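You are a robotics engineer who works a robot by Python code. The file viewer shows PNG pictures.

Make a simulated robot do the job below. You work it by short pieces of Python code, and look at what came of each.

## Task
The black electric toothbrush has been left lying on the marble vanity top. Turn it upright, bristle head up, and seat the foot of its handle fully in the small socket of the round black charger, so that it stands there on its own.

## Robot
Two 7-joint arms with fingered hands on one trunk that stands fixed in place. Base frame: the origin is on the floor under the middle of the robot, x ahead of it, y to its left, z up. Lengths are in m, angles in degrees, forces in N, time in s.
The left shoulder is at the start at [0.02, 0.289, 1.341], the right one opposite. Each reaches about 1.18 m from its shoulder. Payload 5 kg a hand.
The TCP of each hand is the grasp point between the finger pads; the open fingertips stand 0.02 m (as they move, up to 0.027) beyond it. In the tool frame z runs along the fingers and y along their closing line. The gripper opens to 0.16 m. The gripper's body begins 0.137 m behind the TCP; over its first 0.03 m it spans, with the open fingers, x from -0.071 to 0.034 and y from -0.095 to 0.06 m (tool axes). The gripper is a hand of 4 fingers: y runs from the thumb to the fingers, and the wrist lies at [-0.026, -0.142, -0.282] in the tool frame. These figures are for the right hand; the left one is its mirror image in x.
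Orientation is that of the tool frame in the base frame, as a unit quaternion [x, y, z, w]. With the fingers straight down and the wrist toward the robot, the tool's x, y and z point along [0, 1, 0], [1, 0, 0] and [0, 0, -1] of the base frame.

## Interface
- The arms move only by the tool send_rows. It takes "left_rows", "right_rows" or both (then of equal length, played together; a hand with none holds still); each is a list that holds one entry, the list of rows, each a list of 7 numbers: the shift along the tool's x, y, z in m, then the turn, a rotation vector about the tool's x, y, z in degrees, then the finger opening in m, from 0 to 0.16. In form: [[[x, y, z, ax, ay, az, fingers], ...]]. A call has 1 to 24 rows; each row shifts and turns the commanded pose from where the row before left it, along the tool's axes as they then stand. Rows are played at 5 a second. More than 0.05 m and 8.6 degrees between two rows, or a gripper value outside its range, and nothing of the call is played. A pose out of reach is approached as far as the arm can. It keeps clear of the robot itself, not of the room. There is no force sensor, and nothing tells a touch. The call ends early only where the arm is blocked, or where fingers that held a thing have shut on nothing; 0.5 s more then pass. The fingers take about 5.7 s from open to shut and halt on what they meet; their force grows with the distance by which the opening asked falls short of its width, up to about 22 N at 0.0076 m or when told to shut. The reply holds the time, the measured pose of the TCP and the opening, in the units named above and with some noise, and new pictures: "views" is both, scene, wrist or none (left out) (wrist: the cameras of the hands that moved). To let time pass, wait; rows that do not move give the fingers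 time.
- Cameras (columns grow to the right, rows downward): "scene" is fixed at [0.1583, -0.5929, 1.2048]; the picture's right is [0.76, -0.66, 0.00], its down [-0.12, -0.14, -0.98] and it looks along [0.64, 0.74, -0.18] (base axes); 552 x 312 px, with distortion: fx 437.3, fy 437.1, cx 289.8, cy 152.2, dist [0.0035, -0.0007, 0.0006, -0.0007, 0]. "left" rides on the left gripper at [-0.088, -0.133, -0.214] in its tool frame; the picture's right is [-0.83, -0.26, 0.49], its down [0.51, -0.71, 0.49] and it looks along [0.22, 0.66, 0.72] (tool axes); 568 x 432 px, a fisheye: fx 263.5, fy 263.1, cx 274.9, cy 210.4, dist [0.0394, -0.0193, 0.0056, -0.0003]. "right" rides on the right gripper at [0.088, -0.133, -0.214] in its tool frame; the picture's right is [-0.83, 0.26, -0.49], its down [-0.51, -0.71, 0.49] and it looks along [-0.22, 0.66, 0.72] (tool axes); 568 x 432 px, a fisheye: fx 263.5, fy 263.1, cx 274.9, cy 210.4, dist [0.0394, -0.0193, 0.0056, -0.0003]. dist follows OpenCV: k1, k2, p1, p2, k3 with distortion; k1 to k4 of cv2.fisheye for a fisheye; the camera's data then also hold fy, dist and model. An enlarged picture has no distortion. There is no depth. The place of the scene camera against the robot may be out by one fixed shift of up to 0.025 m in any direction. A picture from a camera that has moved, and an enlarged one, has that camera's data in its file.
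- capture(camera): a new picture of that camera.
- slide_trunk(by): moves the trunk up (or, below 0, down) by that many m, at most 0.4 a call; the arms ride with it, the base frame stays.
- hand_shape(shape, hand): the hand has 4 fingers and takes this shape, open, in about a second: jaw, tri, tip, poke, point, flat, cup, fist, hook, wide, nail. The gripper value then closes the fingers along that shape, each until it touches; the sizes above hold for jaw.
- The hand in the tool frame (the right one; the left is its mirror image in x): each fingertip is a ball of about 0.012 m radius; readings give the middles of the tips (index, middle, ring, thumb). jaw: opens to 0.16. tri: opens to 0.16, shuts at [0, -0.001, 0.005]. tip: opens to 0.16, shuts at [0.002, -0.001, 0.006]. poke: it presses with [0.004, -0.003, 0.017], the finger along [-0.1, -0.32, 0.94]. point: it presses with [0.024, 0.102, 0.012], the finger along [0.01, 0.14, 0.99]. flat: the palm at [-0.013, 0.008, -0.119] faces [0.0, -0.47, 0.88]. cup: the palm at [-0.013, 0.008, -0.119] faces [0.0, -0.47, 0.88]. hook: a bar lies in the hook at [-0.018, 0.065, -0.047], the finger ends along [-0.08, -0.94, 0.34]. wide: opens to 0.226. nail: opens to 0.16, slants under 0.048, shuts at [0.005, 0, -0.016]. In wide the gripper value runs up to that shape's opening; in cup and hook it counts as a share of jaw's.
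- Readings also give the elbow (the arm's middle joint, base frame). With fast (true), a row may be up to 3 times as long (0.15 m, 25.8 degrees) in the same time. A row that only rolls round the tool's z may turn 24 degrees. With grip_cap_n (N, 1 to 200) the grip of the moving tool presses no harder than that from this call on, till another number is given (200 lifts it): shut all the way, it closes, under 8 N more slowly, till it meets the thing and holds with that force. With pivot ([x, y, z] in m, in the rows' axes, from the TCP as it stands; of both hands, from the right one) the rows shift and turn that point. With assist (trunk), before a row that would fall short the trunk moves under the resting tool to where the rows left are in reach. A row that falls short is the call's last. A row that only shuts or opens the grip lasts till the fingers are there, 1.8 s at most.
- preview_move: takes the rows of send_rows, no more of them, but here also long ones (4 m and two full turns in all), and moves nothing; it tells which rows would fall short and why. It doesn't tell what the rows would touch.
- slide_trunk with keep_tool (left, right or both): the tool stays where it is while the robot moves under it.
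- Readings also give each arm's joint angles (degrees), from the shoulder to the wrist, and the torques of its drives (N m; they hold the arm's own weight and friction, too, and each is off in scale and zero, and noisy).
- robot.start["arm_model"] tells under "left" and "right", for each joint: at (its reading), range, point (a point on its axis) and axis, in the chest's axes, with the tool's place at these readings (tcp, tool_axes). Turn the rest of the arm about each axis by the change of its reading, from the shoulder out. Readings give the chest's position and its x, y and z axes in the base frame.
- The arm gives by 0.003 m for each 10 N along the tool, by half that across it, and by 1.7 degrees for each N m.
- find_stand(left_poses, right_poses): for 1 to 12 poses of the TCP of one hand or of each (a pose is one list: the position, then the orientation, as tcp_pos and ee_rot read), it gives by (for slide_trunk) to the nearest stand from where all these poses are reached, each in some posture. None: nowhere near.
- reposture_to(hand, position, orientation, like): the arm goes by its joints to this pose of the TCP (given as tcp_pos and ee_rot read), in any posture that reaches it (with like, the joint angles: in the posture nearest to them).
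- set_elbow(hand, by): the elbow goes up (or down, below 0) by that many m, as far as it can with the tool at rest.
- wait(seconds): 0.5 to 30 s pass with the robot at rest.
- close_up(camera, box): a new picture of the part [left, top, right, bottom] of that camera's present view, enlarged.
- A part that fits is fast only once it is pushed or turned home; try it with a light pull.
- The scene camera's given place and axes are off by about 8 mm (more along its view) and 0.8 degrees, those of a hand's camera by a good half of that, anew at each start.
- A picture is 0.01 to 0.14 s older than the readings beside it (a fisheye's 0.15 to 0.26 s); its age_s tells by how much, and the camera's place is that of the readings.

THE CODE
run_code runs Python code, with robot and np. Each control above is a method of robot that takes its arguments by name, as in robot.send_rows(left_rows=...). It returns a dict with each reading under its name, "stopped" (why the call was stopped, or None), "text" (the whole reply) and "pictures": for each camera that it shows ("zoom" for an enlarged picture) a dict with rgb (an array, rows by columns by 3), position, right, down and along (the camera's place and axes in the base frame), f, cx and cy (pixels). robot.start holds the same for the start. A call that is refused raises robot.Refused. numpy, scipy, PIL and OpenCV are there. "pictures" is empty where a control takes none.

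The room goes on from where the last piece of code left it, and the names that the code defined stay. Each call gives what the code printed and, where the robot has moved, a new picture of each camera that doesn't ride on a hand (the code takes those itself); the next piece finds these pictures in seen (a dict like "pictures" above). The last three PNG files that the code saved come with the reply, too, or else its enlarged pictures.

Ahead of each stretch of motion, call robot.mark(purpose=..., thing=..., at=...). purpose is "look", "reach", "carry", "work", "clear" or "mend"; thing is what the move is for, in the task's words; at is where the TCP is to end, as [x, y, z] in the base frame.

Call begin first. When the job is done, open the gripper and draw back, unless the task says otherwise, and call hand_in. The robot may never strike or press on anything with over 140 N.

Request:
begin()

```text
The code runs in /workdir/runs/start0.
t: 0.0
left_tcp_pos: [0.5535, 0.3282, 1.1767]
left_ee_rot: [0.707, 0.707, 0.0, 0.0]
left_opening: 0.1595
left_shape: jaw
left_fingertips: [[-0.0104, 0.0909, 0.005], [0.0198, 0.0921, 0.0063], [0.048, 0.0932, -0.0009], [0.0003, -0.0929, 0.0035]]
left_joint angles: [170.5, 7.1, -6.7, 133.3, -3.7, 0.5, -6.1]
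left_joint torques: [29.13, -7.52, 1.68, -20.07, -0.15, 3.81, 0.52]
left_elbow: [0.1242, 0.3503, 1.7724]
right_tcp_pos: [0.7656, -0.3131, 1.1225]
right_ee_rot: [0.707, 0.707, -0.001, 0.0]
right_opening: 0.1594
right_shape: jaw
right_fingertips: [[0.0114, 0.091, 0.0053], [-0.0188, 0.0921, 0.0058], [-0.0477, 0.0931, 0.0002], [-0.0002, -0.093, 0.0022]]
right_joint angles: [144.9, 5.3, -1.8, 101.3, 0.8, -6.3, -6.4]
right_joint torques: [47.76, -1.26, 3.19, -26.92, 1.23, 3.38, -0.24]
right_elbow: [0.3007, -0.3311, 1.6834]
trunk travel left (down, up): [-0.342, 0.348]
chest position: [0.0083, 0.0005, 1.3407]
chest axes: [[1.0, -0.0002, -0.0067], [0.0002, 1.0, -0.0001], [0.0067, 0.0001, 1.0]]
at 0 s; pictures: scene
```

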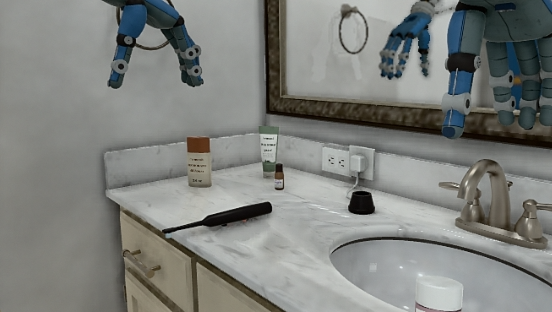

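```python
import numpy as np, cv2
from PIL import Image
print(robot.start.keys())
print(robot.start['arm_model'])
def save(p,name,scale=1):
    im=Image.fromarray(p['rgb'])
    if scale!=1: im=im.resize((int(im.width*scale),int(im.height*scale)),Image.LANCZOS)
    im.save(name)
def info(p): return {k:v for k,v in p.items() if k!='rgb'}
S0=robot.start['pictures']['scene']; print(info(S0))
L0=robot.capture(camera='left')['pictures']['left']; print(info(L0))
R0=robot.capture(camera='right')['pictures']['right']; print(info(R0))
save(S0,'s.png',2);save(L0,'l.png',2);save(R0,'r.png',2)
```

```text
dict_keys(['stopped', 'text', 't', 'left_tcp_pos', 'left_ee_rot', 'left_opening', 'left_shape', 'left_fingertips', 'left_joint angles', 'left_joint torques', 'left_elbow', 'right_tcp_pos', 'right_ee_rot', 'right_opening', 'right_shape', 'right_fingertips', 'right_joint angles', 'right_joint torques', 'right_elbow', 'trunk travel left (down, up)', 'chest position', 'chest axes', 'pictures', 'arm_model'])
{'left': {'at': [170.55, 7.14, -6.69, 133.29, -3.72, 0.49, -6.06], 'range': [[-66.0, 170.0], [-23.0, 147.0], [-147.0, 147.0], [2.0, 144.0], [-164.0, 164.0], [-115.0, 115.0], [-172.0, 172.0]], 'point': [[0.011, 0.208, 0.001], [0.011, 0.2889, 0.001], [0.032, 0.3055, 0.1325], [0.1148, 0.3484, 0.4333], [0.2219, 0.3542, 0.3488], [0.3917, 0.3539, 0.1253], [0.4254, 0.3539, 0.0818]], 'axis': [[0.0, -1.0, -0.0001], [-0.9875, 0.0, 0.1576], [-0.1564, -0.1242, -0.9799], [-0.1345, 0.9855, -0.1034], [-0.6049, 0.001, 0.7963], [0.0833, -0.9944, 0.0646], [-0.6116, 0.0001, 0.7911]], 'slides': [False, False, False, False, False, False, False], 'tcp': [0.5376, 0.3274, -0.1549], 'tool_axes': [[0.0003, 1.0, 0.0], [0.9999, -0.0003, 0.0123], [0.0123, 0.0, -0.9999]]}, 'right': {'at': [144.93, 5.27, -1.77, 101.26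, 0.85, -6.27, -6.39], 'range': [[-66.0, 170.0], [-23.0, 147.0], [-147.0, 147.0], [2.0, 144.0], [-164.0, 164.0], [-115.0, 115.0], [-172.0, 172.0]], 'point': [[0.011, -0.2084, 0.001], [0.011, -0.2893, 0.001], [0.087, -0.3016, 0.1108], [0.2928, -0.3315, 0.3474], [0.4093, -0.3364, 0.2762], [0.6041, -0.3398, 0.0741], [0.6377, -0.3398, 0.0306]], 'axis': [[0.0, -1.0, -0.0001], [0.8223, 0.0001, -0.5691], [0.5666, -0.092, 0.8188], [0.0777, 0.9953, 0.0581], [0.6939, -0.0121, -0.72], [-0.0882, -0.9938, -0.0683], [0.6117, 0.0001, -0.7911]], 'slides': [False, False, False, False, False, False, False], 'tcp': [0.75, -0.3134, -0.2061], 'tool_axes': [[0.0002, 1.0, 0.0003], [0.9999, -0.0002, 0.0124], [0.0124, 0.0002, -0.9999]]}}
{'position': array([ 0.1583, -0.5929,  1.2048]), 'right': array([ 0.755 , -0.6557,  0.    ]), 'down': array([-0.1207, -0.1389, -0.9829]), 'along': array([ 0.6445,  0.7421, -0.184 ]), 'f': 437.3, 'cx': 289.8, 'cy': 152.2, 'fy': 437.1, 'dist': array([ 0.0035, -0.0007,  0.0006, -0.0007,  0.    ]), 'model': 'radial', 'age_s': 0.118}
{'position': array([0.4207, 0.2404, 1.3898]), 'right': array([-0.2602, -0.835 , -0.485 ]), 'down': array([-0.7103,  0.5058, -0.4897]), 'along': array([ 0.6541,  0.217 , -0.7245]), 'f': 263.5, 'cx': 274.9, 'cy': 210.4, 'fy': 263.1, 'dist': array([ 0.0394, -0.0193,  0.0056, -0.0003]), 'model': 'fisheye', 'age_s': 0.214}
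{'position': array([ 0.633 , -0.2248,  1.336 ]), 'right': array([ 0.2594, -0.8346,  0.4858]), 'down': array([-0.71  , -0.5058, -0.4899]), 'along': array([ 0.6547, -0.2179, -0.7238]), 'f': 263.5, 'cx': 274.9, 'cy': 210.4, 'fy': 263.1, 'dist': array([ 0.0394, -0.0193,  0.0056, -0.0003]), 'model': 'fisheye', 'age_s': 0.201}
at 2 s; pictures: s.png, l.png, r.png
```

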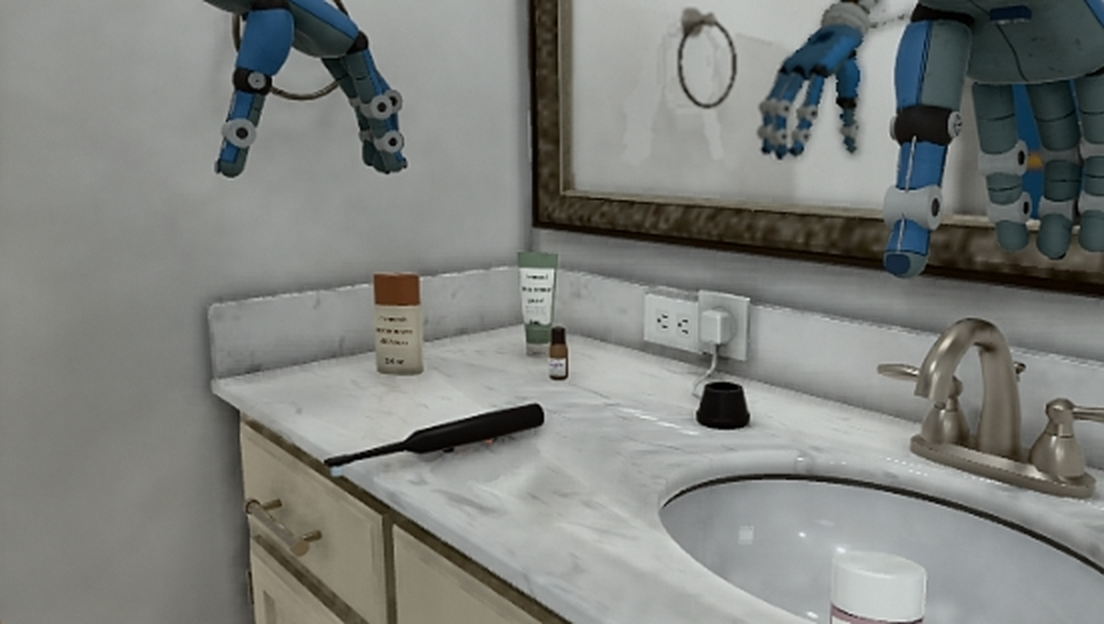

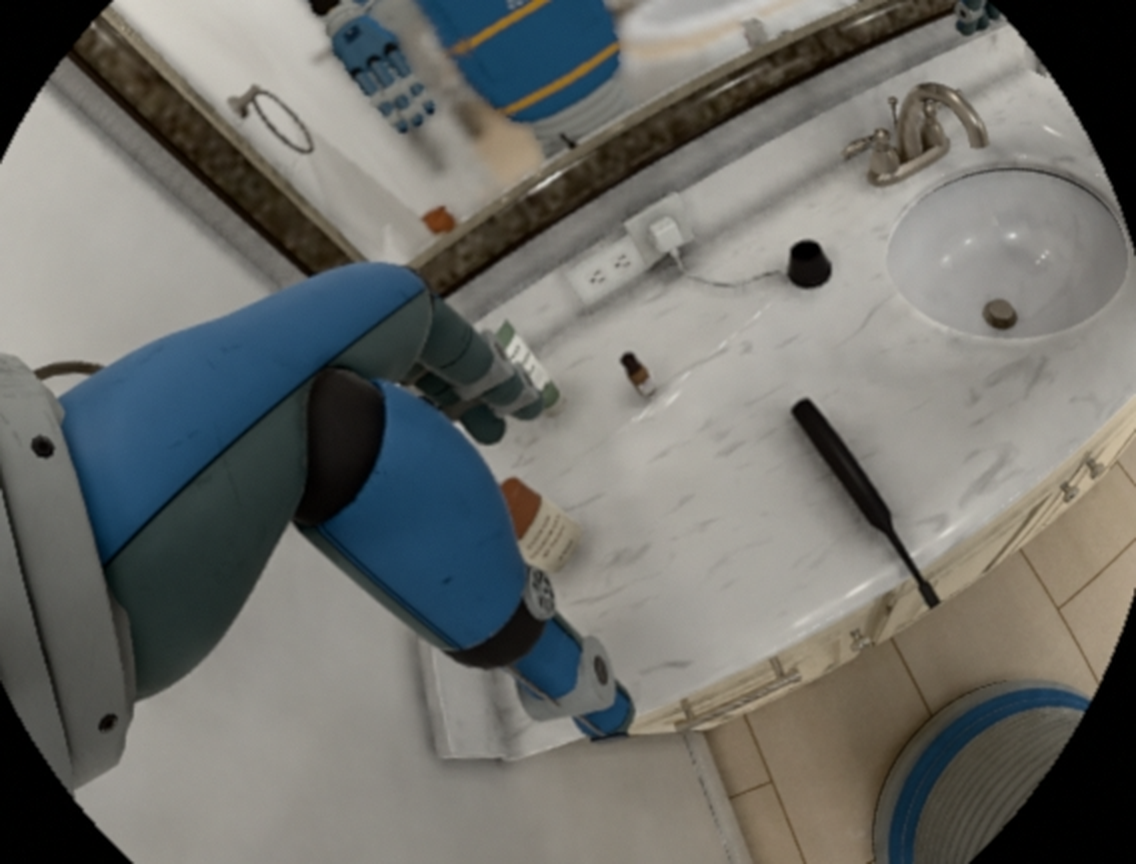

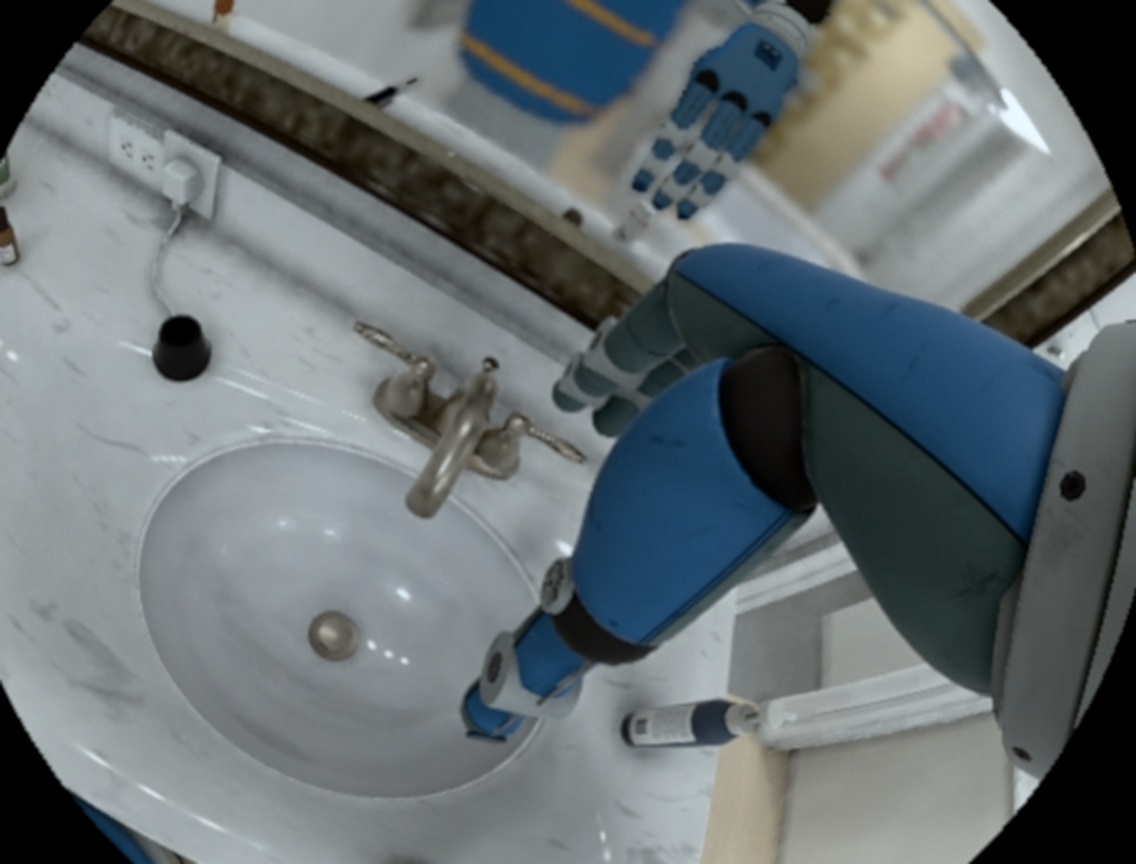

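```python
def zoom(cam,box,name=None,gamma=1.0):
    p=robot.close_up(camera=cam,box=box)['pictures']['zoom']
    if name:
        a=(255*(p['rgb']/255.)**gamma).astype(np.uint8)
        Image.fromarray(a).save(name)
    return p
Zs_b=zoom('scene',[150,180,290,260],'a.png',0.7); print(info(Zs_b),Zs_b['rgb'].shape)
Zs_c=zoom('scene',[316,176,408,228],'b.png',0.6); print(info(Zs_c),Zs_c['rgb'].shape)
Zl_b=zoom('left',[360,190,510,314],'c.png',0.7); print(info(Zl_b),Zl_b['rgb'].shape)
```

```text
{'position': array([ 0.1583, -0.5929,  1.2048]), 'right': array([ 0.755 , -0.6557,  0.    ]), 'down': array([-0.1207, -0.1389, -0.9829]), 'along': array([ 0.6445,  0.7421, -0.184 ]), 'f': 1719.6, 'cx': 549.9, 'cy': -109.4, 'age_s': 0.105} (315, 552, 3)
{'position': array([ 0.1583, -0.5929,  1.2048]), 'right': array([ 0.755 , -0.6557,  0.    ]), 'down': array([-0.1207, -0.1389, -0.9829]), 'along': array([ 0.6445,  0.7421, -0.184 ]), 'f': 2622.2, 'cx': -157.1, 'cy': -141.6, 'age_s': 0.059} (315, 552, 3)
{'position': array([0.4207, 0.2404, 1.3898]), 'right': array([-0.2602, -0.835 , -0.4849]), 'down': array([-0.7103,  0.5058, -0.4897]), 'along': array([ 0.6541,  0.217 , -0.7246]), 'f': 596.6, 'cx': -199.5, 'cy': 145.4, 'age_s': 0.212} (568, 568, 3)
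at 5 s; pictures: a.png, b.png, c.png
```

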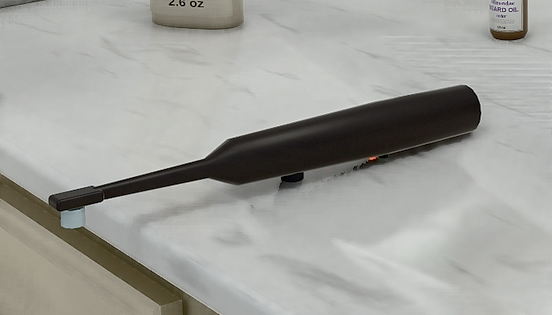

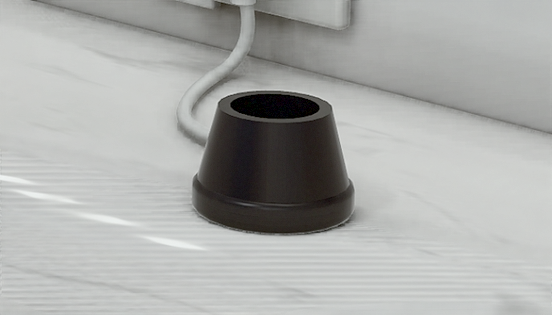

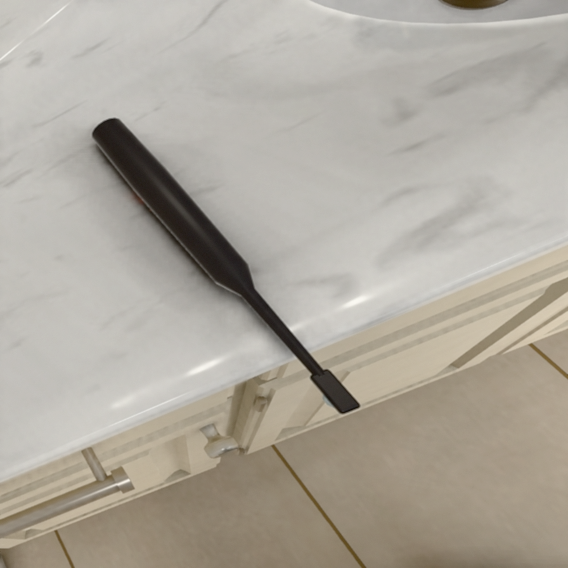

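```python
Zl_c=zoom('left',[365,100,445,160],'a.png',0.55); print(info(Zl_c),Zl_c['rgb'].shape)
Zr_c=zoom('right',[50,143,130,203],'b.png',0.55); print(info(Zr_c),Zr_c['rgb'].shape)
```

```text
{'position': array([0.4207, 0.2404, 1.3898]), 'right': array([-0.2602, -0.835 , -0.4849]), 'down': array([-0.7103,  0.5058, -0.4897]), 'along': array([ 0.6541,  0.217 , -0.7246]), 'f': 1311.2, 'cx': -470.3, 'cy': 752.7, 'age_s': 0.2} (568, 568, 3)
{'position': array([ 0.633 , -0.2247,  1.336 ]), 'right': array([ 0.2594, -0.8346,  0.4858]), 'down': array([-0.71  , -0.5058, -0.4899]), 'along': array([ 0.6547, -0.2179, -0.7238]), 'f': 1060.4, 'cx': 1209.9, 'cy': 482.0, 'age_s': 0.197} (568, 568, 3)
at 6 s; pictures: a.png, b.png
```

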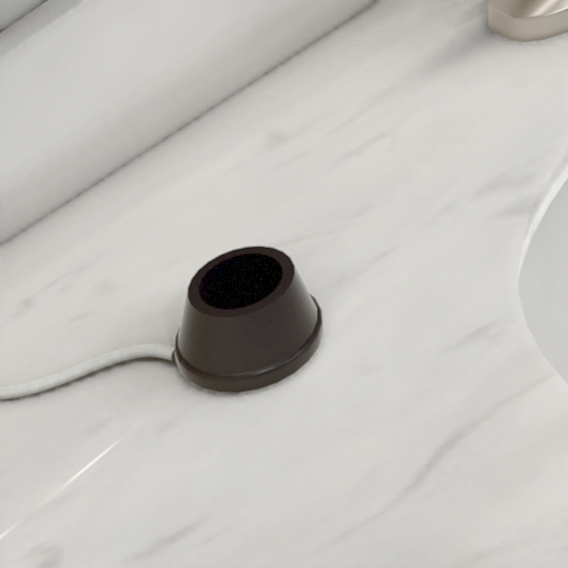

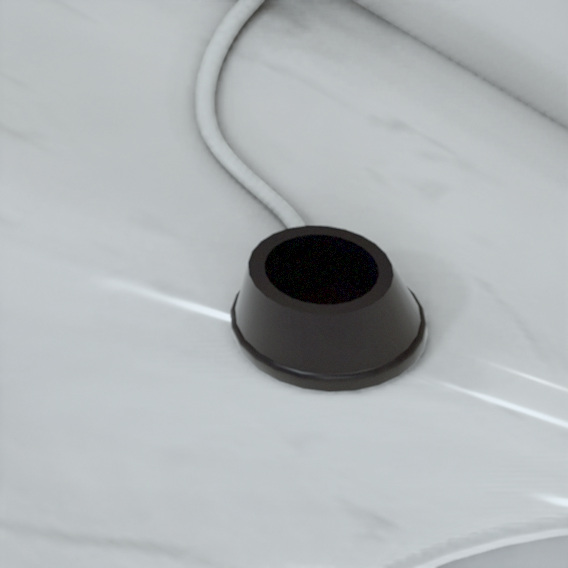

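```python
def ray(p,u,v):
    fy=p.get('fy',p['f'])
    if p.get('model')=='fisheye':
        K=np.array([[p['f'],0,p['cx']],[0,fy,p['cy']],[0,0,1]])
        x,y=cv2.fisheye.undistortPoints(np.array([[[u,v]]],float),K,np.array(p['dist'],float))[0,0]
    elif p.get('model')=='radial':
        K=np.array([[p['f'],0,p['cx']],[0,fy,p['cy']],[0,0,1]])
        x,y=cv2.undistortPoints(np.array([[[u,v]]],float),K,np.array(p['dist'],float))[0,0]
    else:
        x,y=(u-p['cx'])/p['f'],(v-p['cy'])/fy
    d=x*p['right']+y*p['down']+p['along']
    return np.array(p['position']),d/np.linalg.norm(d)
def proj(p,X):
    X=np.atleast_2d(X)-p['position']
    c=np.stack([X@p['right'],X@p['down'],X@p['along']],1)
    fy=p.get('fy',p['f'])
    x=c[:,0]/c[:,2];y=c[:,1]/c[:,2]
    if p.get('model')=='fisheye':
        r=np.hypot(c[:,0],c[:,1]);th=np.arctan2(r,c[:,2]);k=p['dist']
        td=th*(1+k[0]*th**2+k[1]*th**4+k[2]*th**6+k[3]*th**8)
        x=c[:,0]/r*td;y=c[:,1]/r*td
    return np.stack([p['f']*x+p['cx'],fy*y+p['cy']],1)
def tri(*rs):
    A=np.zeros((3,3));b=np.zeros(3)
    for o,d in rs:
        M=np.eye(3)-np.outer(d,d);A+=M;b+=M@o
    X=np.linalg.solve(A,b)
    return X,[round(float(np.linalg.norm(np.cross(X-o,d))),4) for o,d in rs]
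def onz(r,z):
    o,d=r;return o+d*(z-o[2])/d[2]
np.set_printoptions(precision=4,suppress=True)
rs=ray(Zs_c,274.5,105.5);rl=ray(Zl_c,241,280);rr=ray(Zr_c,321.5,269.5)
print('socket',tri(rs,rl,rr),tri(rl,rr),tri(rs,rl),tri(rs,rr))
print('foot',tri(ray(Zs_b,472,107),ray(Zl_b,106,130)))
print('headtip',tri(ray(Zs_b,54,200),ray(Zl_b,350,409)))
print('headbase',tri(ray(Zs_b,99,190),ray(Zl_b,320,373)))
print('neck',tri(ray(Zs_b,208,169),ray(Zl_b,247,292)))
print('small bottle cap top',tri(ray(S0,279.3,164),ray(L0,313.5,177.5)))
print('deod', tri(ray(S0,198.5,137),ray(L0,250,246)))
print('faucet tip',tri(ray(S0,463,199),ray(L0,489,72),ray(R0,211,253)))
print('handle tip',tri(ray(S0,439,184.5),ray(L0,422,77),ray(R0,178,163)))
print('plug',tri(ray(S0,355,172),ray(L0,336,126),ray(R0,89,102)))
```

```text
socket (array([ 0.8616, -0.0016,  0.9369]), [0.0139, 0.0097, 0.0049]) (array([0.8589, 0.0033, 0.9301]), [0.0018, 0.0018]) (array([ 0.8662, -0.0026,  0.9353]), [0.0116, 0.0116]) (array([ 0.8538, -0.0131,  0.9499]), [0.0074, 0.0074])
foot (array([0.7061, 0.121 , 0.9084]), [0.0144, 0.0144])
headtip (array([0.466 , 0.1243, 0.9191]), [0.0119, 0.0119])
headbase (array([0.4875, 0.1233, 0.9184]), [0.0122, 0.0122])
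neck (array([0.5448, 0.1231, 0.9139]), [0.0125, 0.0125])
small bottle cap top (array([0.8461, 0.2534, 0.9624]), [0.0116, 0.0116])
deod (array([0.7104, 0.4153, 1.0308]), [0.008, 0.008])
faucet tip (array([ 0.8104, -0.2597,  0.9936]), [0.0091, 0.0074, 0.0024])
handle tip (array([ 0.9436, -0.1375,  0.97  ]), [0.011, 0.0082, 0.0035])
plug (array([0.99  , 0.1274, 0.9376]), [0.0162, 0.0119, 0.005])
at 6 s; pictures: none, as the robot has not moved
```

```python
Zs_o=zoom('scene',[302,136,394,188],'a.png')
Zl_o=zoom('left',[276,88,356,158],'b.png')
Zr_o=zoom('right',[45,48,120,116],'c.png')
```

```text
at 8 s; pictures: a.png, b.png, c.png
```

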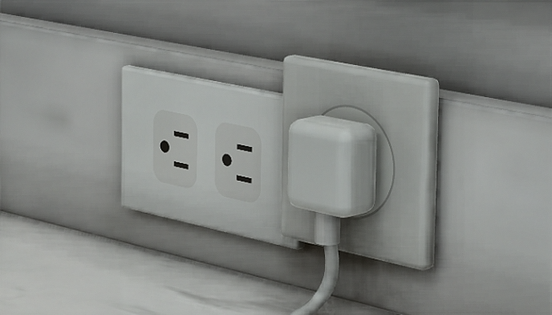

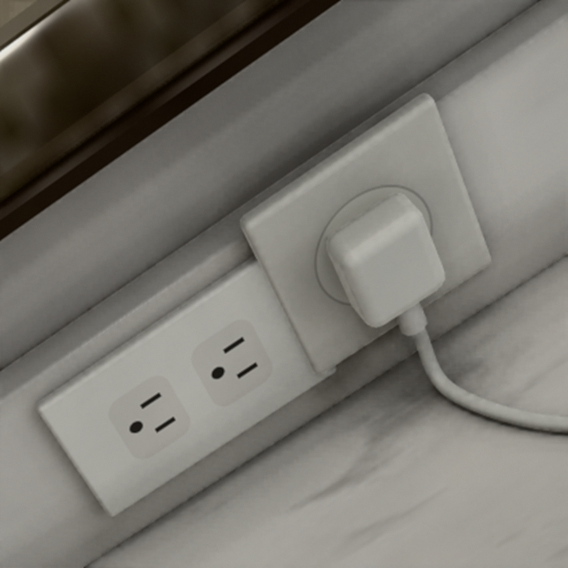

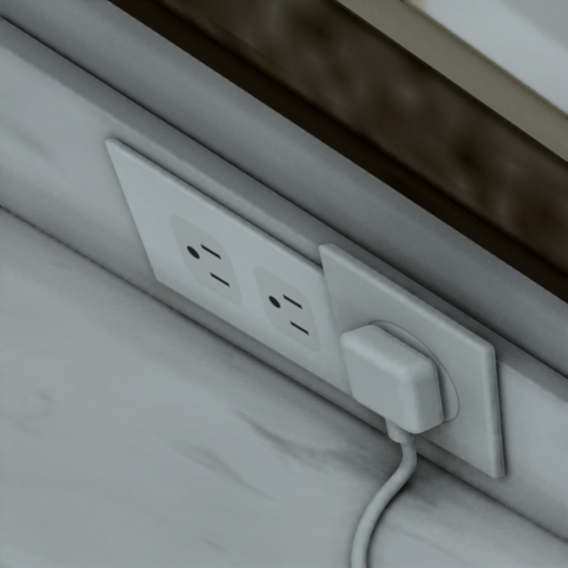

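```python
Zs_t=zoom('scene',[170,120,310,199],'a.png')
Zl_t=zoom('left',[230,150,350,295],'b.png')
Zr_t=zoom('right',[0,90,50,140],'c.png')
```

```text
at 10 s; pictures: a.png, b.png, c.png
```

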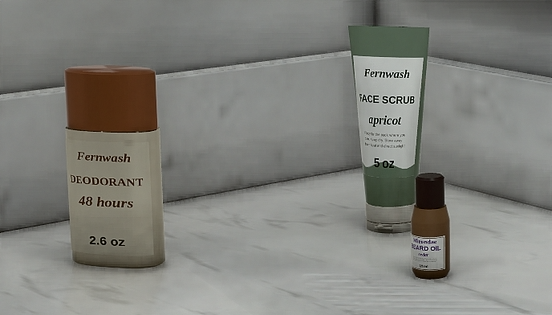

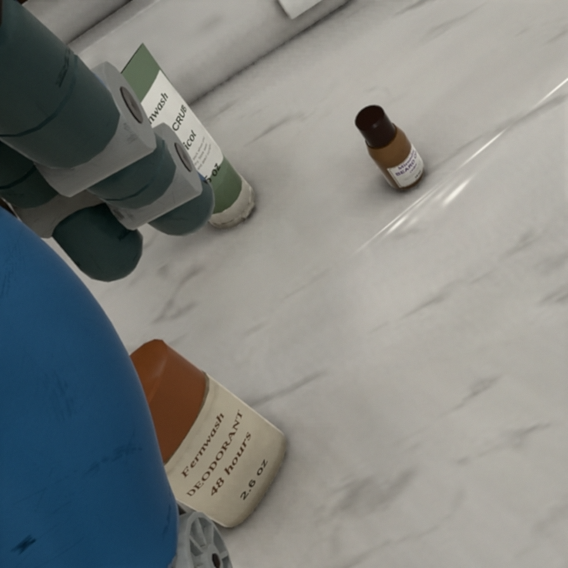

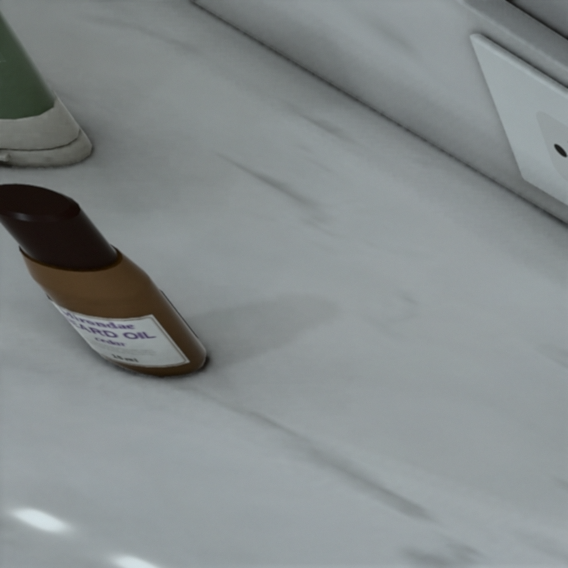

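```python
Zs_f=zoom('scene',[392,155,552,255],'a.png')
Zl_f=zoom('left',[412,30,502,100],'b.png')
Zr_f=zoom('right',[170,150,300,265],'c.png')
```

```text
at 11 s; pictures: a.png, b.png, c.png
```

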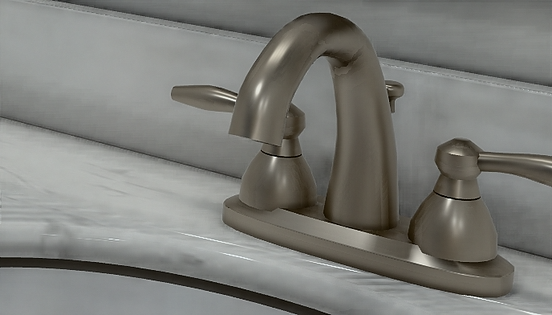

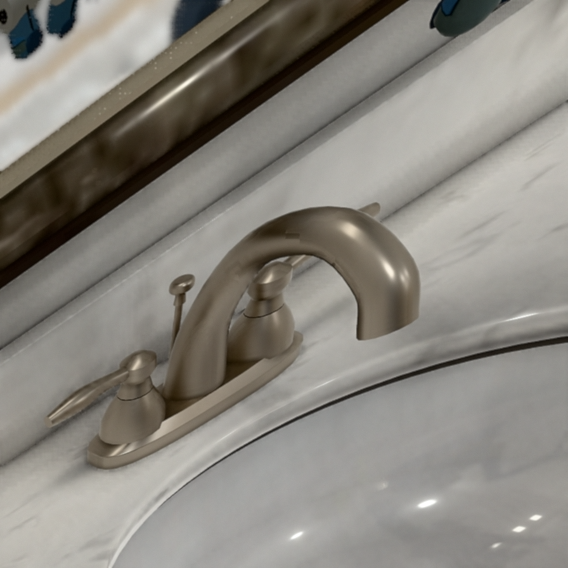

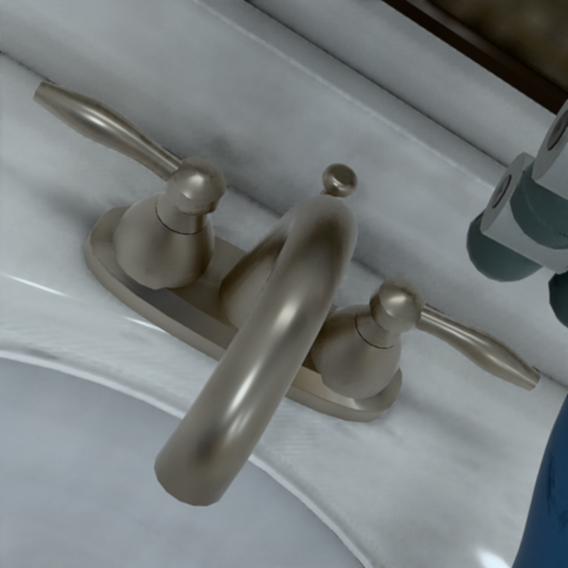

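```python
from scipy.spatial.transform import Rotation as Rot
from scipy.optimize import least_squares
obs={}
def add(name,*lst): obs.setdefault(name,[]).extend(lst)
add('socket',('s',Zs_c,274.5,105.5),('l',Zl_c,241,280),('r',Zr_c,321.5,269.5))
add('hole1',('s',Zs_o,164.5,146.5),('l',Zl_o,136,427),('r',Zr_o,193,252))
add('hole2',('s',Zs_o,226.5,160),('l',Zl_o,218,373),('r',Zr_o,274.5,302))
add('plateTL',('s',Zs_o,122,68),('l',Zl_o,38,408),('r',Zr_o,105,141))
add('plate2BR',('s',Zs_o,428,269),('l',Zl_o,490,261),('r',Zr_o,499,478))
add('captop',('s',Zs_t,430,176),('l',Zl_t,369.5,117),('r',Zr_t,32,201))
add('tubeTR',('s',Zs_t,429,27),('l',Zl_t,142,43))
add('handleL',('s',Zs_f,173,93),('l',Zl_f,49,421),('r',Zr_f,38,91))
add('ballR',('s',Zs_f,458,158),('l',Zl_f,272,279),('r',Zr_f,397,305))
add('spout',('s',Zs_f,255,138),('l',Zl_f,388,324),('r',Zr_f,190,474))
add('foot',('s',Zs_b,470,107),('l',Zl_b,107,131))
add('headtip',('s',Zs_b,54,199),('l',Zl_b,350,409))
add('headbase',('s',Zs_b,99,188),('l',Zl_b,320,373))
add('neck',('s',Zs_b,208,169),('l',Zl_b,247,292))
add('deod26',('s',Zs_t,107,241),('l',Zl_t,254,478))
def corr(p,d):
    # d: shift (cam axes) and rotation vector (cam axes)
    Rm=np.stack([p['right'],p['down'],p['along']],1)
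    q=dict(p);q['position']=np.array(p['position'])+Rm@d[:3]
    R2=Rm@Rot.from_rotvec(d[3:]).as_matrix()
    q['right'],q['down'],q['along']=R2.T
    return q
def BA(verbose=True,extra=None):
    names=list(obs)
    X0=[tri(*[ray(p,u,v) for c,p,u,v in obs[n]])[0] for n in names]
    ci={'s':0,'l':1,'r':2}
    sig=np.r_[[.014]*3,[np.radians(.55)]*3,([.003]*3+[np.radians(.3)]*3)*2]
    def res(x):
        r=list(x[:18]/sig)
        for i,n in enumerate(names):
            X=x[18+3*i:21+3*i]
            for c,p,u,v in obs[n]:
                o,d=ray(corr(p,x[6*ci[c]:6*ci[c]+6]),u,v)
                r+=list(np.cross(X-o,d)/0.0007)
        if extra: r+=extra({n:x[18+3*i:21+3*i] for i,n in enumerate(names)})
        return np.array(r)
    s=least_squares(res,np.r_[np.zeros(18),np.ravel(X0)],x_scale=0.01)
    C=np.linalg.inv(s.jac.T@s.jac);sd=np.sqrt(np.diag(C))
    D={c:s.x[6*i:6*i+6] for c,i in ci.items()}
    P={n:s.x[18+3*i:21+3*i] for i,n in enumerate(names)}
    if verbose:
        for c in D: print(c,D[c][:3],np.degrees(D[c][3:]))
        for i,n in enumerate(names): print(n,P[n],sd[18+3*i:21+3*i],tri(*[ray(corr(p,D[c]),u,v) for c,p,u,v in obs[n]])[1])
    return D,P
ex=lambda P:[(P['hole1'][2]-P['hole2'][2])/0.0003]
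D,P=BA(extra=ex)
```

```text
s [-0.0094  0.005  -0.0115] [-0.3622 -0.5233 -0.1185]
l [-0.0002 -0.0021 -0.0013] [ 0.0589 -0.0954 -0.153 ]
r [-0.0021  0.0003  0.0011] [-0.1101  0.1704  0.1438]
socket [0.8597 0.0022 0.9322] [0.0041 0.0028 0.0047] [0.0002, 0.0002, 0.0002]
hole1 [1.0066 0.2459 0.9464] [0.0055 0.0038 0.005 ] [0.0002, 0.0001, 0.0002]
hole2 [1.0066 0.2063 0.9464] [0.0055 0.0035 0.0049] [0.0002, 0.0001, 0.0]
plateTL [1.0076 0.2753 0.9799] [0.0056 0.0039 0.0048] [0.0004, 0.0007, 0.0003]
plate2BR [1.0074 0.0898 0.9178] [0.0054 0.0032 0.0051] [0.0007, 0.0006, 0.0002]
captop [0.8356 0.2587 0.9576] [0.0041 0.0036 0.0047] [0.0002, 0.0003, 0.0005]
tubeTR [0.9112 0.3526 1.0392] [0.0049 0.0042 0.0043] [0.0, 0.0]
handleL [ 0.9423 -0.1333  0.9659] [0.0048 0.003  0.0047] [0.0006, 0.0004, 0.0005]
ballR [ 0.9422 -0.309   0.9646] [0.005  0.0039 0.0049] [0.0001, 0.0003, 0.0004]
spout [ 0.8091 -0.2583  0.9909] [0.0038 0.0034 0.0045] [0.0002, 0.0003, 0.0001]
foot [0.6978 0.1246 0.9035] [0.0032 0.0029 0.0049] [0.0016, 0.0016]
headtip [0.4573 0.1251 0.9111] [0.0028 0.0029 0.0048] [0.0003, 0.0003]
headbase [0.4792 0.1246 0.9112] [0.0027 0.0029 0.0048] [0.0, 0.0]
neck [0.5371 0.1251 0.9067] [0.0027 0.0029 0.0048] [0.0002, 0.0002]
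deod26 [0.6856 0.4176 0.9075] [0.0035 0.0047 0.0052] [0.0005, 0.0005]
at 11 s; pictures: none, as the robot has not moved
```

```python
Zs_b1=zoom('scene',[228,192,280,222],'a.png',0.5)
Zs_b2=zoom('scene',[192,200,244,232],'b.png',0.5)
Zl_b1=zoom('left',[385,193,455,273],'c.png',0.5)
cs=corr(Zs_c,D['s'])
dist=(P['socket']-cs['position'])@cs['along']
print('socket dia',(320-230)*dist/cs['f'],'top dia',(332-218)*dist/cs['f'],'base dia',(356-192)*dist/cs['f'])
# table height from the base front edge of charger
for z in (0.885,0.888,0.89,0.892,0.895):
    a=onz(ray(cs,274,234),z);b=onz(ray(corr(Zr_c,D['r']),330,390),z);c=onz(ray(corr(Zl_c,D['l']),240,390),z)
    print(z,[round(np.linalg.norm((q-P['socket'])[:2]),4) for q in (a,b,c)])
s0=corr(S0,D['s'])
for n,(u,v) in dict(frontleft=(107,190),backleft=(262,162),front=(250,293),backs=(430,204)).items(): print(n,onz(ray(s0,u,v),0.89))
```

```text
socket dia 0.03275918632071973 top dia 0.04149496933957832 base dia 0.059694517295533725
0.885 [np.float64(0.0053), np.float64(0.0219), np.float64(0.0192)]
0.888 [np.float64(0.014), np.float64(0.0239), np.float64(0.0219)]
0.89 [np.float64(0.0199), np.float64(0.0252), np.float64(0.0237)]
0.892 [np.float64(0.0257), np.float64(0.0265), np.float64(0.0256)]
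0.895 [np.float64(0.0345), np.float64(0.0285), np.float64(0.0283)]
frontleft [0.4932 0.5445 0.89  ]
backleft [1.0041 0.5581 0.89  ]
front [ 0.4687 -0.1278  0.89  ]
backs [ 1.0253 -0.0644  0.89  ]
at 14 s; pictures: a.png, b.png, c.png
```

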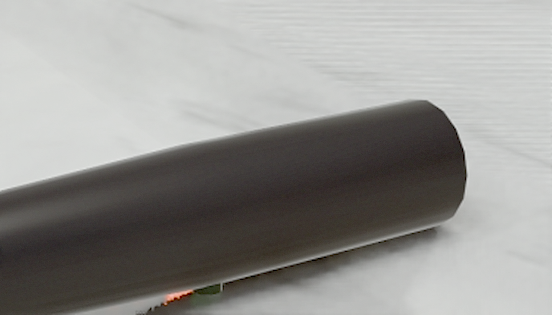

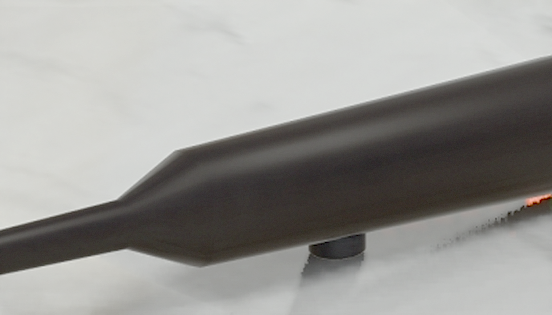

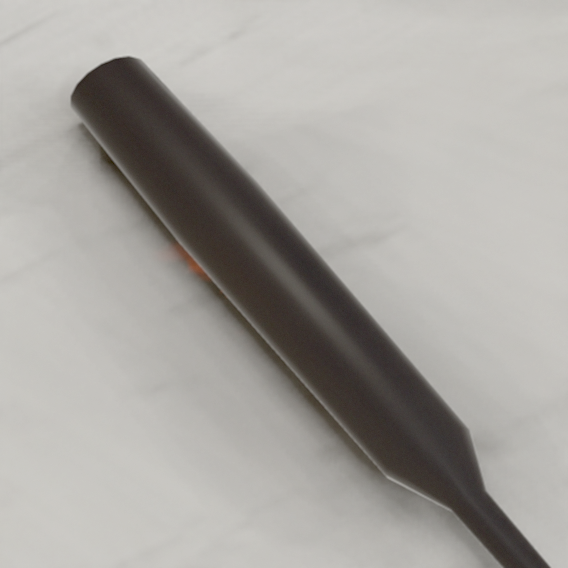

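```python
import matplotlib
```

```text
Traceback (most recent call last):
  File "code10", line 2, in <module>
    import matplotlib
ModuleNotFoundError: No module named 'matplotlib'
at 14 s; pictures: none, as the robot has not moved
```

```python
def axis_dist(o,d,A,a):
    n=np.cross(d,a);nn=np.linalg.norm(n);n/=nn
    r=(A-o)@n
    s=np.cross(A-o,d)@n/nn
    return r,s
pts=[('s',Zs_b1,[(10,187),(100,164),(170,146),(300,120),(415,99),(140,294),(260,270),(350,246),(445,221)]),
     ('s',Zs_b2,[(178,150),(300,119),(420,89),(540,58),(202,266),(290,249),(420,223),(10,229),(110,202),(10,272),(120,249)]),
     ('l',Zl_b1,[(141,59),(200,121),(260,186),(360,301),(469,429),(74,110),(130,184),(260,333),(388,477),(487,492),(545,562),(453,511),(495,563)])]
rays_=[ray(corr(p,D[c]),u,v) for c,p,l in pts for u,v in l]
def prof(s,q): return np.interp(s,[0,0.055,0.145,0.162,0.22],q)
def res(x):
    A=np.array([0.700,x[0],x[1]]);a=np.array([-1,x[2],x[3]]);a/=np.linalg.norm(a)
    r=[]
    for o,d in rays_:
        rr,s=axis_dist(o,d,A,a);r.append(abs(rr)-prof(s,x[4:]))
    return np.array(r)*1000
s=least_squares(res,[0.125,0.905,0,0.02,0.014,0.015,0.014,0.005,0.004],x_scale=0.01,loss='soft_l1',f_scale=0.3)
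print(s.x,s.fun)
A=np.array([0.700,s.x[0],s.x[1]]);a=np.array([-1,s.x[2],s.x[3]]);a/=np.linalg.norm(a)
for o,d in rays_: print(np.round(axis_dist(o,d,A,a),4),end=' ')
print()
print('button',axis_dist(*ray(corr(Zs_b2,D['s']),337,252),A,a))
o,d=ray(corr(Zs_b2,D['s']),337,251);print(o+d*(A[1]-o[1])/d[1])
o,d=ray(corr(Zs_b1,D['s']),207,291);print(o+d*(A[1]-o[1])/d[1])
```

```text
[ 0.125   0.9045 -0.0008  0.0176  0.013   0.0139  0.013   0.0049  0.0031] [-0.1651  0.1668  0.4535  0.137  -0.3502 -1.0051 -0.0548 -0.0255  0.0725
  0.6443 -0.8338 -0.5149  0.0236  0.6185 -0.6096  0.2931 -0.0995 -0.0412
 -0.0667 -0.1535 -0.0111  0.1566  0.0737 -0.3033  0.3723 -0.0288  0.7296
 -0.5319  0.2603  0.0707  0.0421 -0.4342  0.4733]
[-0.0133  0.1014] [-0.0138  0.0805] [-0.0143  0.0638] [-0.0137  0.0319] [-0.0127  0.0027] [0.0127 0.0779] [0.0138 0.0493] [0.0134 0.0267] [0.0131 0.0021] [-0.0117  0.149 ] [-0.0124  0.1207] [-0.013   0.0916] [-0.0139  0.0613] [0.0117 0.1491] [0.0126 0.1291] [0.0138 0.0984] [-0.004   0.1876] [-0.0047  0.1658] [0.004  0.1894] [0.0046 0.1657] [0.0131 0.0015] [0.0137 0.0316] [0.0139 0.0603] [0.0131 0.1049] [0.0119 0.1481] [-0.0131  0.0029] [-0.0143  0.0363] [-0.013   0.0982] [-0.0113  0.149 ] [0.0049 0.1635] [0.0043 0.1838] [-0.0044  0.1637] [-0.0049  0.1789] 
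button (np.float64(0.015420612672022929), np.float64(0.11884825913640885))
[0.5847 0.125  0.8899]
[0.6413 0.125  0.8889]
at 14 s; pictures: none, as the robot has not moved
```

```python
from scipy.spatial.transform import Slerp
def Rax(x,z):
    x=np.array(x,float);z=np.array(z,float);x/=np.linalg.norm(x);z=z-x*(x@z);z/=np.linalg.norm(z)
    return Rot.from_matrix(np.stack([x,np.cross(z,x),z],1))
def rows_of(p0,R0,path):
    rows=[]
    for p,R,g in path:
        rows.append([*R0.inv().apply(np.array(p)-p0),*np.degrees((R0.inv()*R).as_rotvec()),g])
        p0,R0=np.array(p,float),R
    return [[float(v) for v in r] for r in rows]
st=robot.start
p0=np.array(st['left_tcp_pos']);R0_=Rot.from_quat(st['left_ee_rot'])
Rg=Rax([1,0,0],[0,0,-1])
def Rfin(a): return Rax([0,0,-1],[np.cos(np.radians(a)),np.sin(np.radians(a)),0])
for a in (-30,-45,-60,-75,-90):
    path=[([0.6,0.125,1.0],Rg,0.06),([0.6,0.125,0.912],Rg,0.06),([0.6,0.125,1.0],Rg,0.06),([0.86,0.002,1.07],Rfin(a),0.06),([0.86,0.002,1.0],Rfin(a),0.06)]
    r=robot.preview_move(left_rows=[rows_of(p0,R0_,path)])
    print(a,r['text'])
print(r.keys())
```

```text
-30 every row is in reach
left fingertips at the last pose, as now bent (base frame): [[0.908, 0.078, 1.012], [0.91, 0.078, 0.982], [0.905, 0.082, 0.953], [0.815, -0.081, 1.001]]
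-45 every row is in reach
left fingertips at the last pose, as now bent (base frame): [[0.926, 0.062, 1.012], [0.928, 0.062, 0.982], [0.924, 0.067, 0.953], [0.795, -0.067, 1.001]]
-60 every row is in reach
left fingertips at the last pose, as now bent (base frame): [[0.94, 0.042, 1.012], [0.941, 0.042, 0.982], [0.939, 0.048, 0.953], [0.779, -0.048, 1.001]]
-75 every row is in reach
left fingertips at the last pose, as now bent (base frame): [[0.948, 0.02, 1.012], [0.949, 0.019, 0.982], [0.948, 0.025, 0.953], [0.769, -0.026, 1.001]]
-90 every row is in reach
left fingertips at the last pose, as now bent (base frame): [[0.949, -0.004, 1.012], [0.951, -0.005, 0.982], [0.952, 0.001, 0.953], [0.766, -0.002, 1.001]]
dict_keys(['stopped', 'text', 'every row is in reach', 'left fingertips at the last pose, as now bent (base frame)', 'pictures'])
at 16 s; pictures: scene
```

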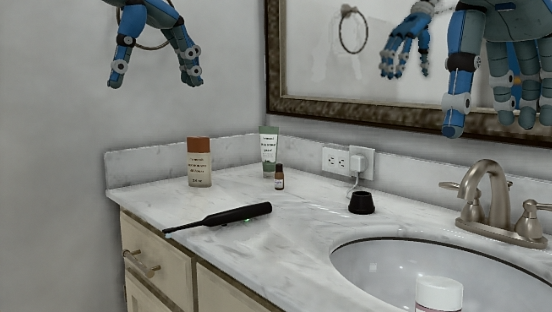

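```python
am=robot.start['arm_model']['left']
Cp=np.array(st['chest position']);Ca=np.array(st['chest axes']).T
def fk(q):
    R=np.eye(3);t=np.zeros(3);ps=[];axs=[]
    for i in range(7):
        p=np.array(am['point'][i]);ax=np.array(am['axis'][i])
        ps.append(R@p+t);axs.append(R@ax)
        Ri=Rot.from_rotvec(ax*np.radians(q[i]-am['at'][i])).as_matrix()
        t=t+R@(p-Ri@p);R=R@Ri
    tcp=R@np.array(am['tcp'])+t;Rt=R@np.array(am['tool_axes']).T
    return Ca@tcp+Cp,Rot.from_matrix(Ca@Rt),np.array(ps)@Ca.T+Cp,np.array(axs)@Ca.T
lo,hi=np.array(am['range']).T
def ik(q,p,R):
    q=np.array(q,float)
    for k in range(60):
        t,Rt,ps,axs=fk(q)
        e=np.r_[p-t,0.3*(R*Rt.inv()).as_rotvec()]
        if np.linalg.norm(e)<1e-4:break
        J=np.r_[np.cross(axs,t-ps).T,0.3*axs.T]
        dq=J.T@np.linalg.solve(J@J.T+1e-4*np.eye(6),e)
        q=np.clip(q+np.degrees(dq),lo,hi+0.6)
    return q
def line(p0,R0,p1,R1,n,g0,g1=None):
    sl=Slerp([0,1],Rot.concatenate([R0,R1]));g1=g0 if g1 is None else g1
    return [(np.array(p0)+(np.array(p1)-np.array(p0))*u,sl(u),g0+(g1-g0)*u) for u in np.arange(1,n+1)/n]
for a_ in (-35,-50,-65):
    path=line(p0,R0_,[0.6,0.125,1.0],Rg,14,0.06)+line([0.6,0.125,1.0],Rg,[0.6,0.125,0.912],Rg,2,0.06)+line([0.6,0.125,.912],Rg,[0.6,0.125,1.0],Rg,2,0.06)+line([0.6,0.125,1.0],Rg,[0.86,0,1.07],Rfin(a_),14,0)+line([0.86,0,1.07],Rfin(a_),[0.86,0,1.0],Rfin(a_),2,0)
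    q=np.array(st['left_joint angles'])
    for i,(p,R,g) in enumerate(path):
        q=ik(q,p,R);t,Rt,ps,axs=fk(q)
        if i%3==0 and (a_==-35 or i>17): print(i,np.round(q),ps[3],ps[5],round(np.linalg.norm(t-p),4))
    print()
```

```text
0 [167.  11.  -5. 131.  -7.   1.  -9.] [0.1505 0.3776 1.7614] [0.4182 0.3559 1.4461] 0.0
3 [160.  22.   3. 128. -18.  -0. -20.] [0.1954 0.4543 1.7198] [0.4499 0.3558 1.4082] 0.0
6 [149.  31.  13. 122. -27.  -7. -30.] [0.2466 0.5154 1.6555] [0.4947 0.346  1.3703] 0.0
9 [134.  38.  28. 113. -33. -19. -43.] [0.3007 0.5502 1.5741] [0.5487 0.3229 1.3325] 0.0
12 [119.  37.  43. 103. -34. -32. -60.] [0.3551 0.5423 1.4982] [0.607  0.284  1.2946] 0.0
15 [106.  34.  46.  96. -35. -32. -70.] [0.3942 0.5215 1.4245] [0.6264 0.2674 1.194 ] 0.0
18 [110.  40.  50.  97. -28. -34. -66.] [0.3655 0.555  1.4458] [0.6347 0.2977 1.2644] 0.0
21 [ 93.  49.  66.  96. -12. -22. -69.] [0.3367 0.6064 1.3426] [0.6264 0.3529 1.1896] 0.0001
24 [ 60.  51. 101.  98.   5.  -5. -80.] [0.2902 0.6131 1.1897] [0.5868 0.3363 1.106 ] 0.0
27 [ 24.  28. 143. 100.  -1.  13. -85.] [0.2124 0.4805 0.9847] [0.5473 0.2446 1.0462] 0.0
30 [ 21.   6. 148.  95. -46.  33. -40.] [0.2034 0.3198 0.9337] [0.539  0.099  1.0346] 0.0001
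33 [ 20.  -1. 148.  83. -65.  36. -18.] [0.1982 0.2639 0.931 ] [0.5473 0.045  0.9735] 0.0001

18 [110.  39.  51.  96. -28. -36. -66.] [0.3691 0.5499 1.4466] [0.6408 0.2946 1.2661] 0.0
21 [ 95.  46.  64.  91. -12. -29. -67.] [0.3529 0.589  1.3556] [0.6527 0.3502 1.1988] 0.0
24 [ 73.  49.  85.  91.   6. -16. -73.] [0.3257 0.6031 1.247 ] [0.629  0.3502 1.122 ] 0.0001
27 [ 40.  39. 125.  94.  16.   3. -83.] [0.2711 0.5477 1.075 ] [0.5926 0.2869 1.0618] 0.0
30 [ 24.  15. 148.  94. -18.  20. -57.] [0.225  0.3834 0.9542] [0.5698 0.1704 1.0399] 0.0007
33 [ 22.   8. 148.  85. -46.  21. -27.] [0.2124 0.3313 0.9389] [0.5696 0.1244 0.9735] 0.0001

18 [110.  38.  51.  95. -28. -37. -66.] [0.3727 0.5447 1.4475] [0.6466 0.2912 1.2678] 0.0
21 [ 97.  43.  62.  86. -12. -36. -66.] [0.3686 0.5699 1.3657] [0.6783 0.3448 1.2076] 0.0
24 [ 82.  45.  75.  83.   5. -27. -66.] [0.3565 0.5798 1.2847] [0.673  0.3574 1.1364] 0.0
27 [ 61.  43.  99.  85.  22. -13. -72.] [0.3308 0.5678 1.1782] [0.6458 0.319  1.0759] 0.0
30 [ 34.  25. 138.  87.  24.   8. -81.] [0.2729 0.46   1.0132] [0.6176 0.2326 1.045 ] 0.0
33 [ 27.  15. 146.  80.  14.   6. -78.] [0.2429 0.3837 0.9643] [0.6117 0.1954 0.9736] 0.0
at 16 s; pictures: none, as the robot has not moved
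```

```python
am=robot.start['arm_model']['right']
p0=np.array(st['right_tcp_pos']);R0_=Rot.from_quat(st['right_ee_rot'])
Rg=Rax([-1,0,0],[0,0,-1])
def Rfin(a): return Rax([0,0,1],[np.cos(np.radians(a)),np.sin(np.radians(a)),0])
for a_ in (35,50,60):
    path=line(p0,R0_,[0.6,0.125,1.0],Rg,14,0.06)+line([0.6,0.125,1.0],Rg,[0.6,0.125,0.912],Rg,2,0.06)+line([0.6,0.125,.912],Rg,[0.6,0.125,1.0],Rg,2,0.06)+line([0.6,0.125,1.0],Rg,[0.86,0,1.07],Rfin(a_),14,0)+line([0.86,0,1.07],Rfin(a_),[0.86,0,1.0],Rfin(a_),2,0)
    q=np.array(st['right_joint angles'])
    for i,(p,R,g) in enumerate(path):
        q=ik(q,p,R);t,Rt,ps,axs=fk(q)
        if i%3==0 and (a_==35 or i>17): print(i,np.round(q),ps[3],ps[5],round(np.linalg.norm(t-p),4))
    path=[([0.6,0.125,1.0],Rg,0.06),([0.6,0.125,0.912],Rg,0.06),([0.6,0.125,1.0],Rg,0.06),([0.86,0.002,1.07],Rfin(a_),0.06),([0.86,0.002,1.0],Rfin(a_),0.06)]
    print(a_,robot.preview_move(right_rows=[rows_of(p0,R0_,path)])['text'])
print('faucet top',tri(ray(corr(Zs_f,D['s']),320,13),ray(corr(Zl_f,D['l']),322,207)))
r0=corr(R0,D['r'])
print('white cap bottle',tri(ray(s0,439,284),ray(r0,210,432)))
for z in (1.0,1.05,1.1): print(onz(ray(s0,439,284),z))
Zr_m=zoom('right',[220,0,500,150],'a.png')
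Zl_m=zoom('left',[440,20,568,260],'b.png')
Zr_n=zoom('right',[280,260,520,432],'c.png')
```

```text
0 [143.   7.   2. 101.  -2.  -6. -10.] [ 0.3119 -0.3436  1.6772] [ 0.6156 -0.3235  1.396 ] 0.0
3 [141.  12.  13. 104. -10.  -5. -19.] [ 0.3237 -0.376   1.6593] [ 0.6016 -0.2731  1.3697] 0.0
6 [134.  15.  24. 104. -17.  -8. -28.] [ 0.3527 -0.3903  1.6239] [ 0.6009 -0.2131  1.3434] 0.0
9 [126.  15.  36. 100. -23. -14. -38.] [ 0.3917 -0.3817  1.5736] [ 0.6093 -0.1397  1.3171] 0.0
12 [116.  10.  47.  92. -27. -24. -49.] [ 0.4306 -0.3442  1.5118] [ 0.6221 -0.0507  1.2908] 0.0
15 [104.   6.  48.  85. -30. -23. -56.] [ 0.4582 -0.3131  1.4306] [ 0.6264 -0.0174  1.194 ] 0.0
18 [109.  14.  53.  90. -25. -23. -53.] [ 0.4425 -0.3739  1.4635] [ 0.6347 -0.0655  1.2644] 0.0
21 [ 92.  32.  67.  94. -19.  -8. -56.] [ 0.4168 -0.4965  1.3443] [ 0.6264 -0.1743  1.1896] 0.0001
24 [ 62.  39.  98.  98. -18.   6. -58.] [ 0.3473 -0.543   1.1713] [ 0.5868 -0.2113  1.106 ] 0.0
27 [ 33.  27. 129.  98. -30.  20. -52.] [ 0.2603 -0.4697  1.0094] [ 0.5473 -0.1731  1.0462] 0.0
30 [ 21.   4. 148.  94. -48.  33. -40.] [ 0.2035 -0.302   0.9329] [ 0.539  -0.0812  1.0347] 0.0001
33 [ 20.  -1. 148.  83. -65.  36. -18.] [ 0.198  -0.2638  0.931 ] [ 0.5473 -0.0451  0.9736] 0.0001
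35 every row is in reach
right fingertips at the last pose, as now bent (base frame): [[0.915, -0.07, 1.014], [0.916, -0.07, 0.984], [0.912, -0.074, 0.955], [0.807, 0.08, 1.003]]
18 [108.  14.  53.  88. -25. -25. -53.] [ 0.4438 -0.37    1.4616] [ 0.6408 -0.0624  1.2661] 0.0
21 [ 94.  29.  66.  90. -17. -16. -56.] [ 0.4244 -0.4809  1.3535] [ 0.6527 -0.1716  1.1989] 0.0
24 [ 70.  38.  90.  91.  -9.  -5. -59.] [ 0.3718 -0.5361  1.2162] [ 0.629  -0.2252  1.122 ] 0.0001
27 [ 42.  33. 122.  93.  -9.   8. -60.] [ 0.2964 -0.5051  1.0631] [ 0.5926 -0.2154  1.0618] 0.0
30 [ 24.  13. 147.  93. -19.  21. -56.] [ 0.2274 -0.3688  0.9525] [ 0.57   -0.1529  1.0401] 0.0
33 [ 22.   8. 148.  85. -46.  21. -27.] [ 0.2122 -0.3312  0.939 ] [ 0.5696 -0.1244  0.9736] 0.0001
50 every row is in reach
right fingertips at the last pose, as now bent (base frame): [[0.931, -0.053, 1.014], [0.933, -0.052, 0.984], [0.93, -0.058, 0.955], [0.789, 0.064, 1.003]]
18 [108.  14.  53.  87. -25. -26. -54.] [ 0.4446 -0.3672  1.4605] [ 0.6447 -0.0602  1.2672] 0.0
21 [ 94.  28.  65.  86. -16. -21. -56.] [ 0.4298 -0.4687  1.359 ] [ 0.6699 -0.1683  1.2047] 0.0
24 [ 76.  36.  84.  86.  -5. -13. -58.] [ 0.3885 -0.5243  1.2449] [ 0.6582 -0.2308  1.1318] 0.0
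27 [ 52.  35. 111.  88.   2.  -1. -62.] [ 0.3286 -0.5219  1.1155] [ 0.6273 -0.2381  1.0714] 0.0001
30 [ 31.  21. 140.  90.  -2.  13. -61.] [ 0.262  -0.4294  0.9917] [ 0.6001 -0.1955  1.0435] 0.0
33 [ 24.  12. 148.  82. -18.  10. -49.] [ 0.2286 -0.364   0.9522] [ 0.5946 -0.1709  0.9726] 0.0044
60 every row is in reach
right fingertips at the last pose, as now bent (base frame): [[0.94, -0.039, 1.014], [0.941, -0.039, 0.984], [0.939, -0.044, 0.955], [0.779, 0.051, 1.003]]
faucet top (array([ 0.8707, -0.2581,  1.0494]), [0.0006, 0.0006])
white cap bottle (array([ 0.5738, -0.356 ,  0.9593]), [0.0015, 0.0015])
[ 0.5005 -0.3955  1.    ]
[ 0.412  -0.4451  1.05  ]
[ 0.3236 -0.4947  1.1   ]
at 17 s; pictures: scene, a.png, b.png, c.png
```

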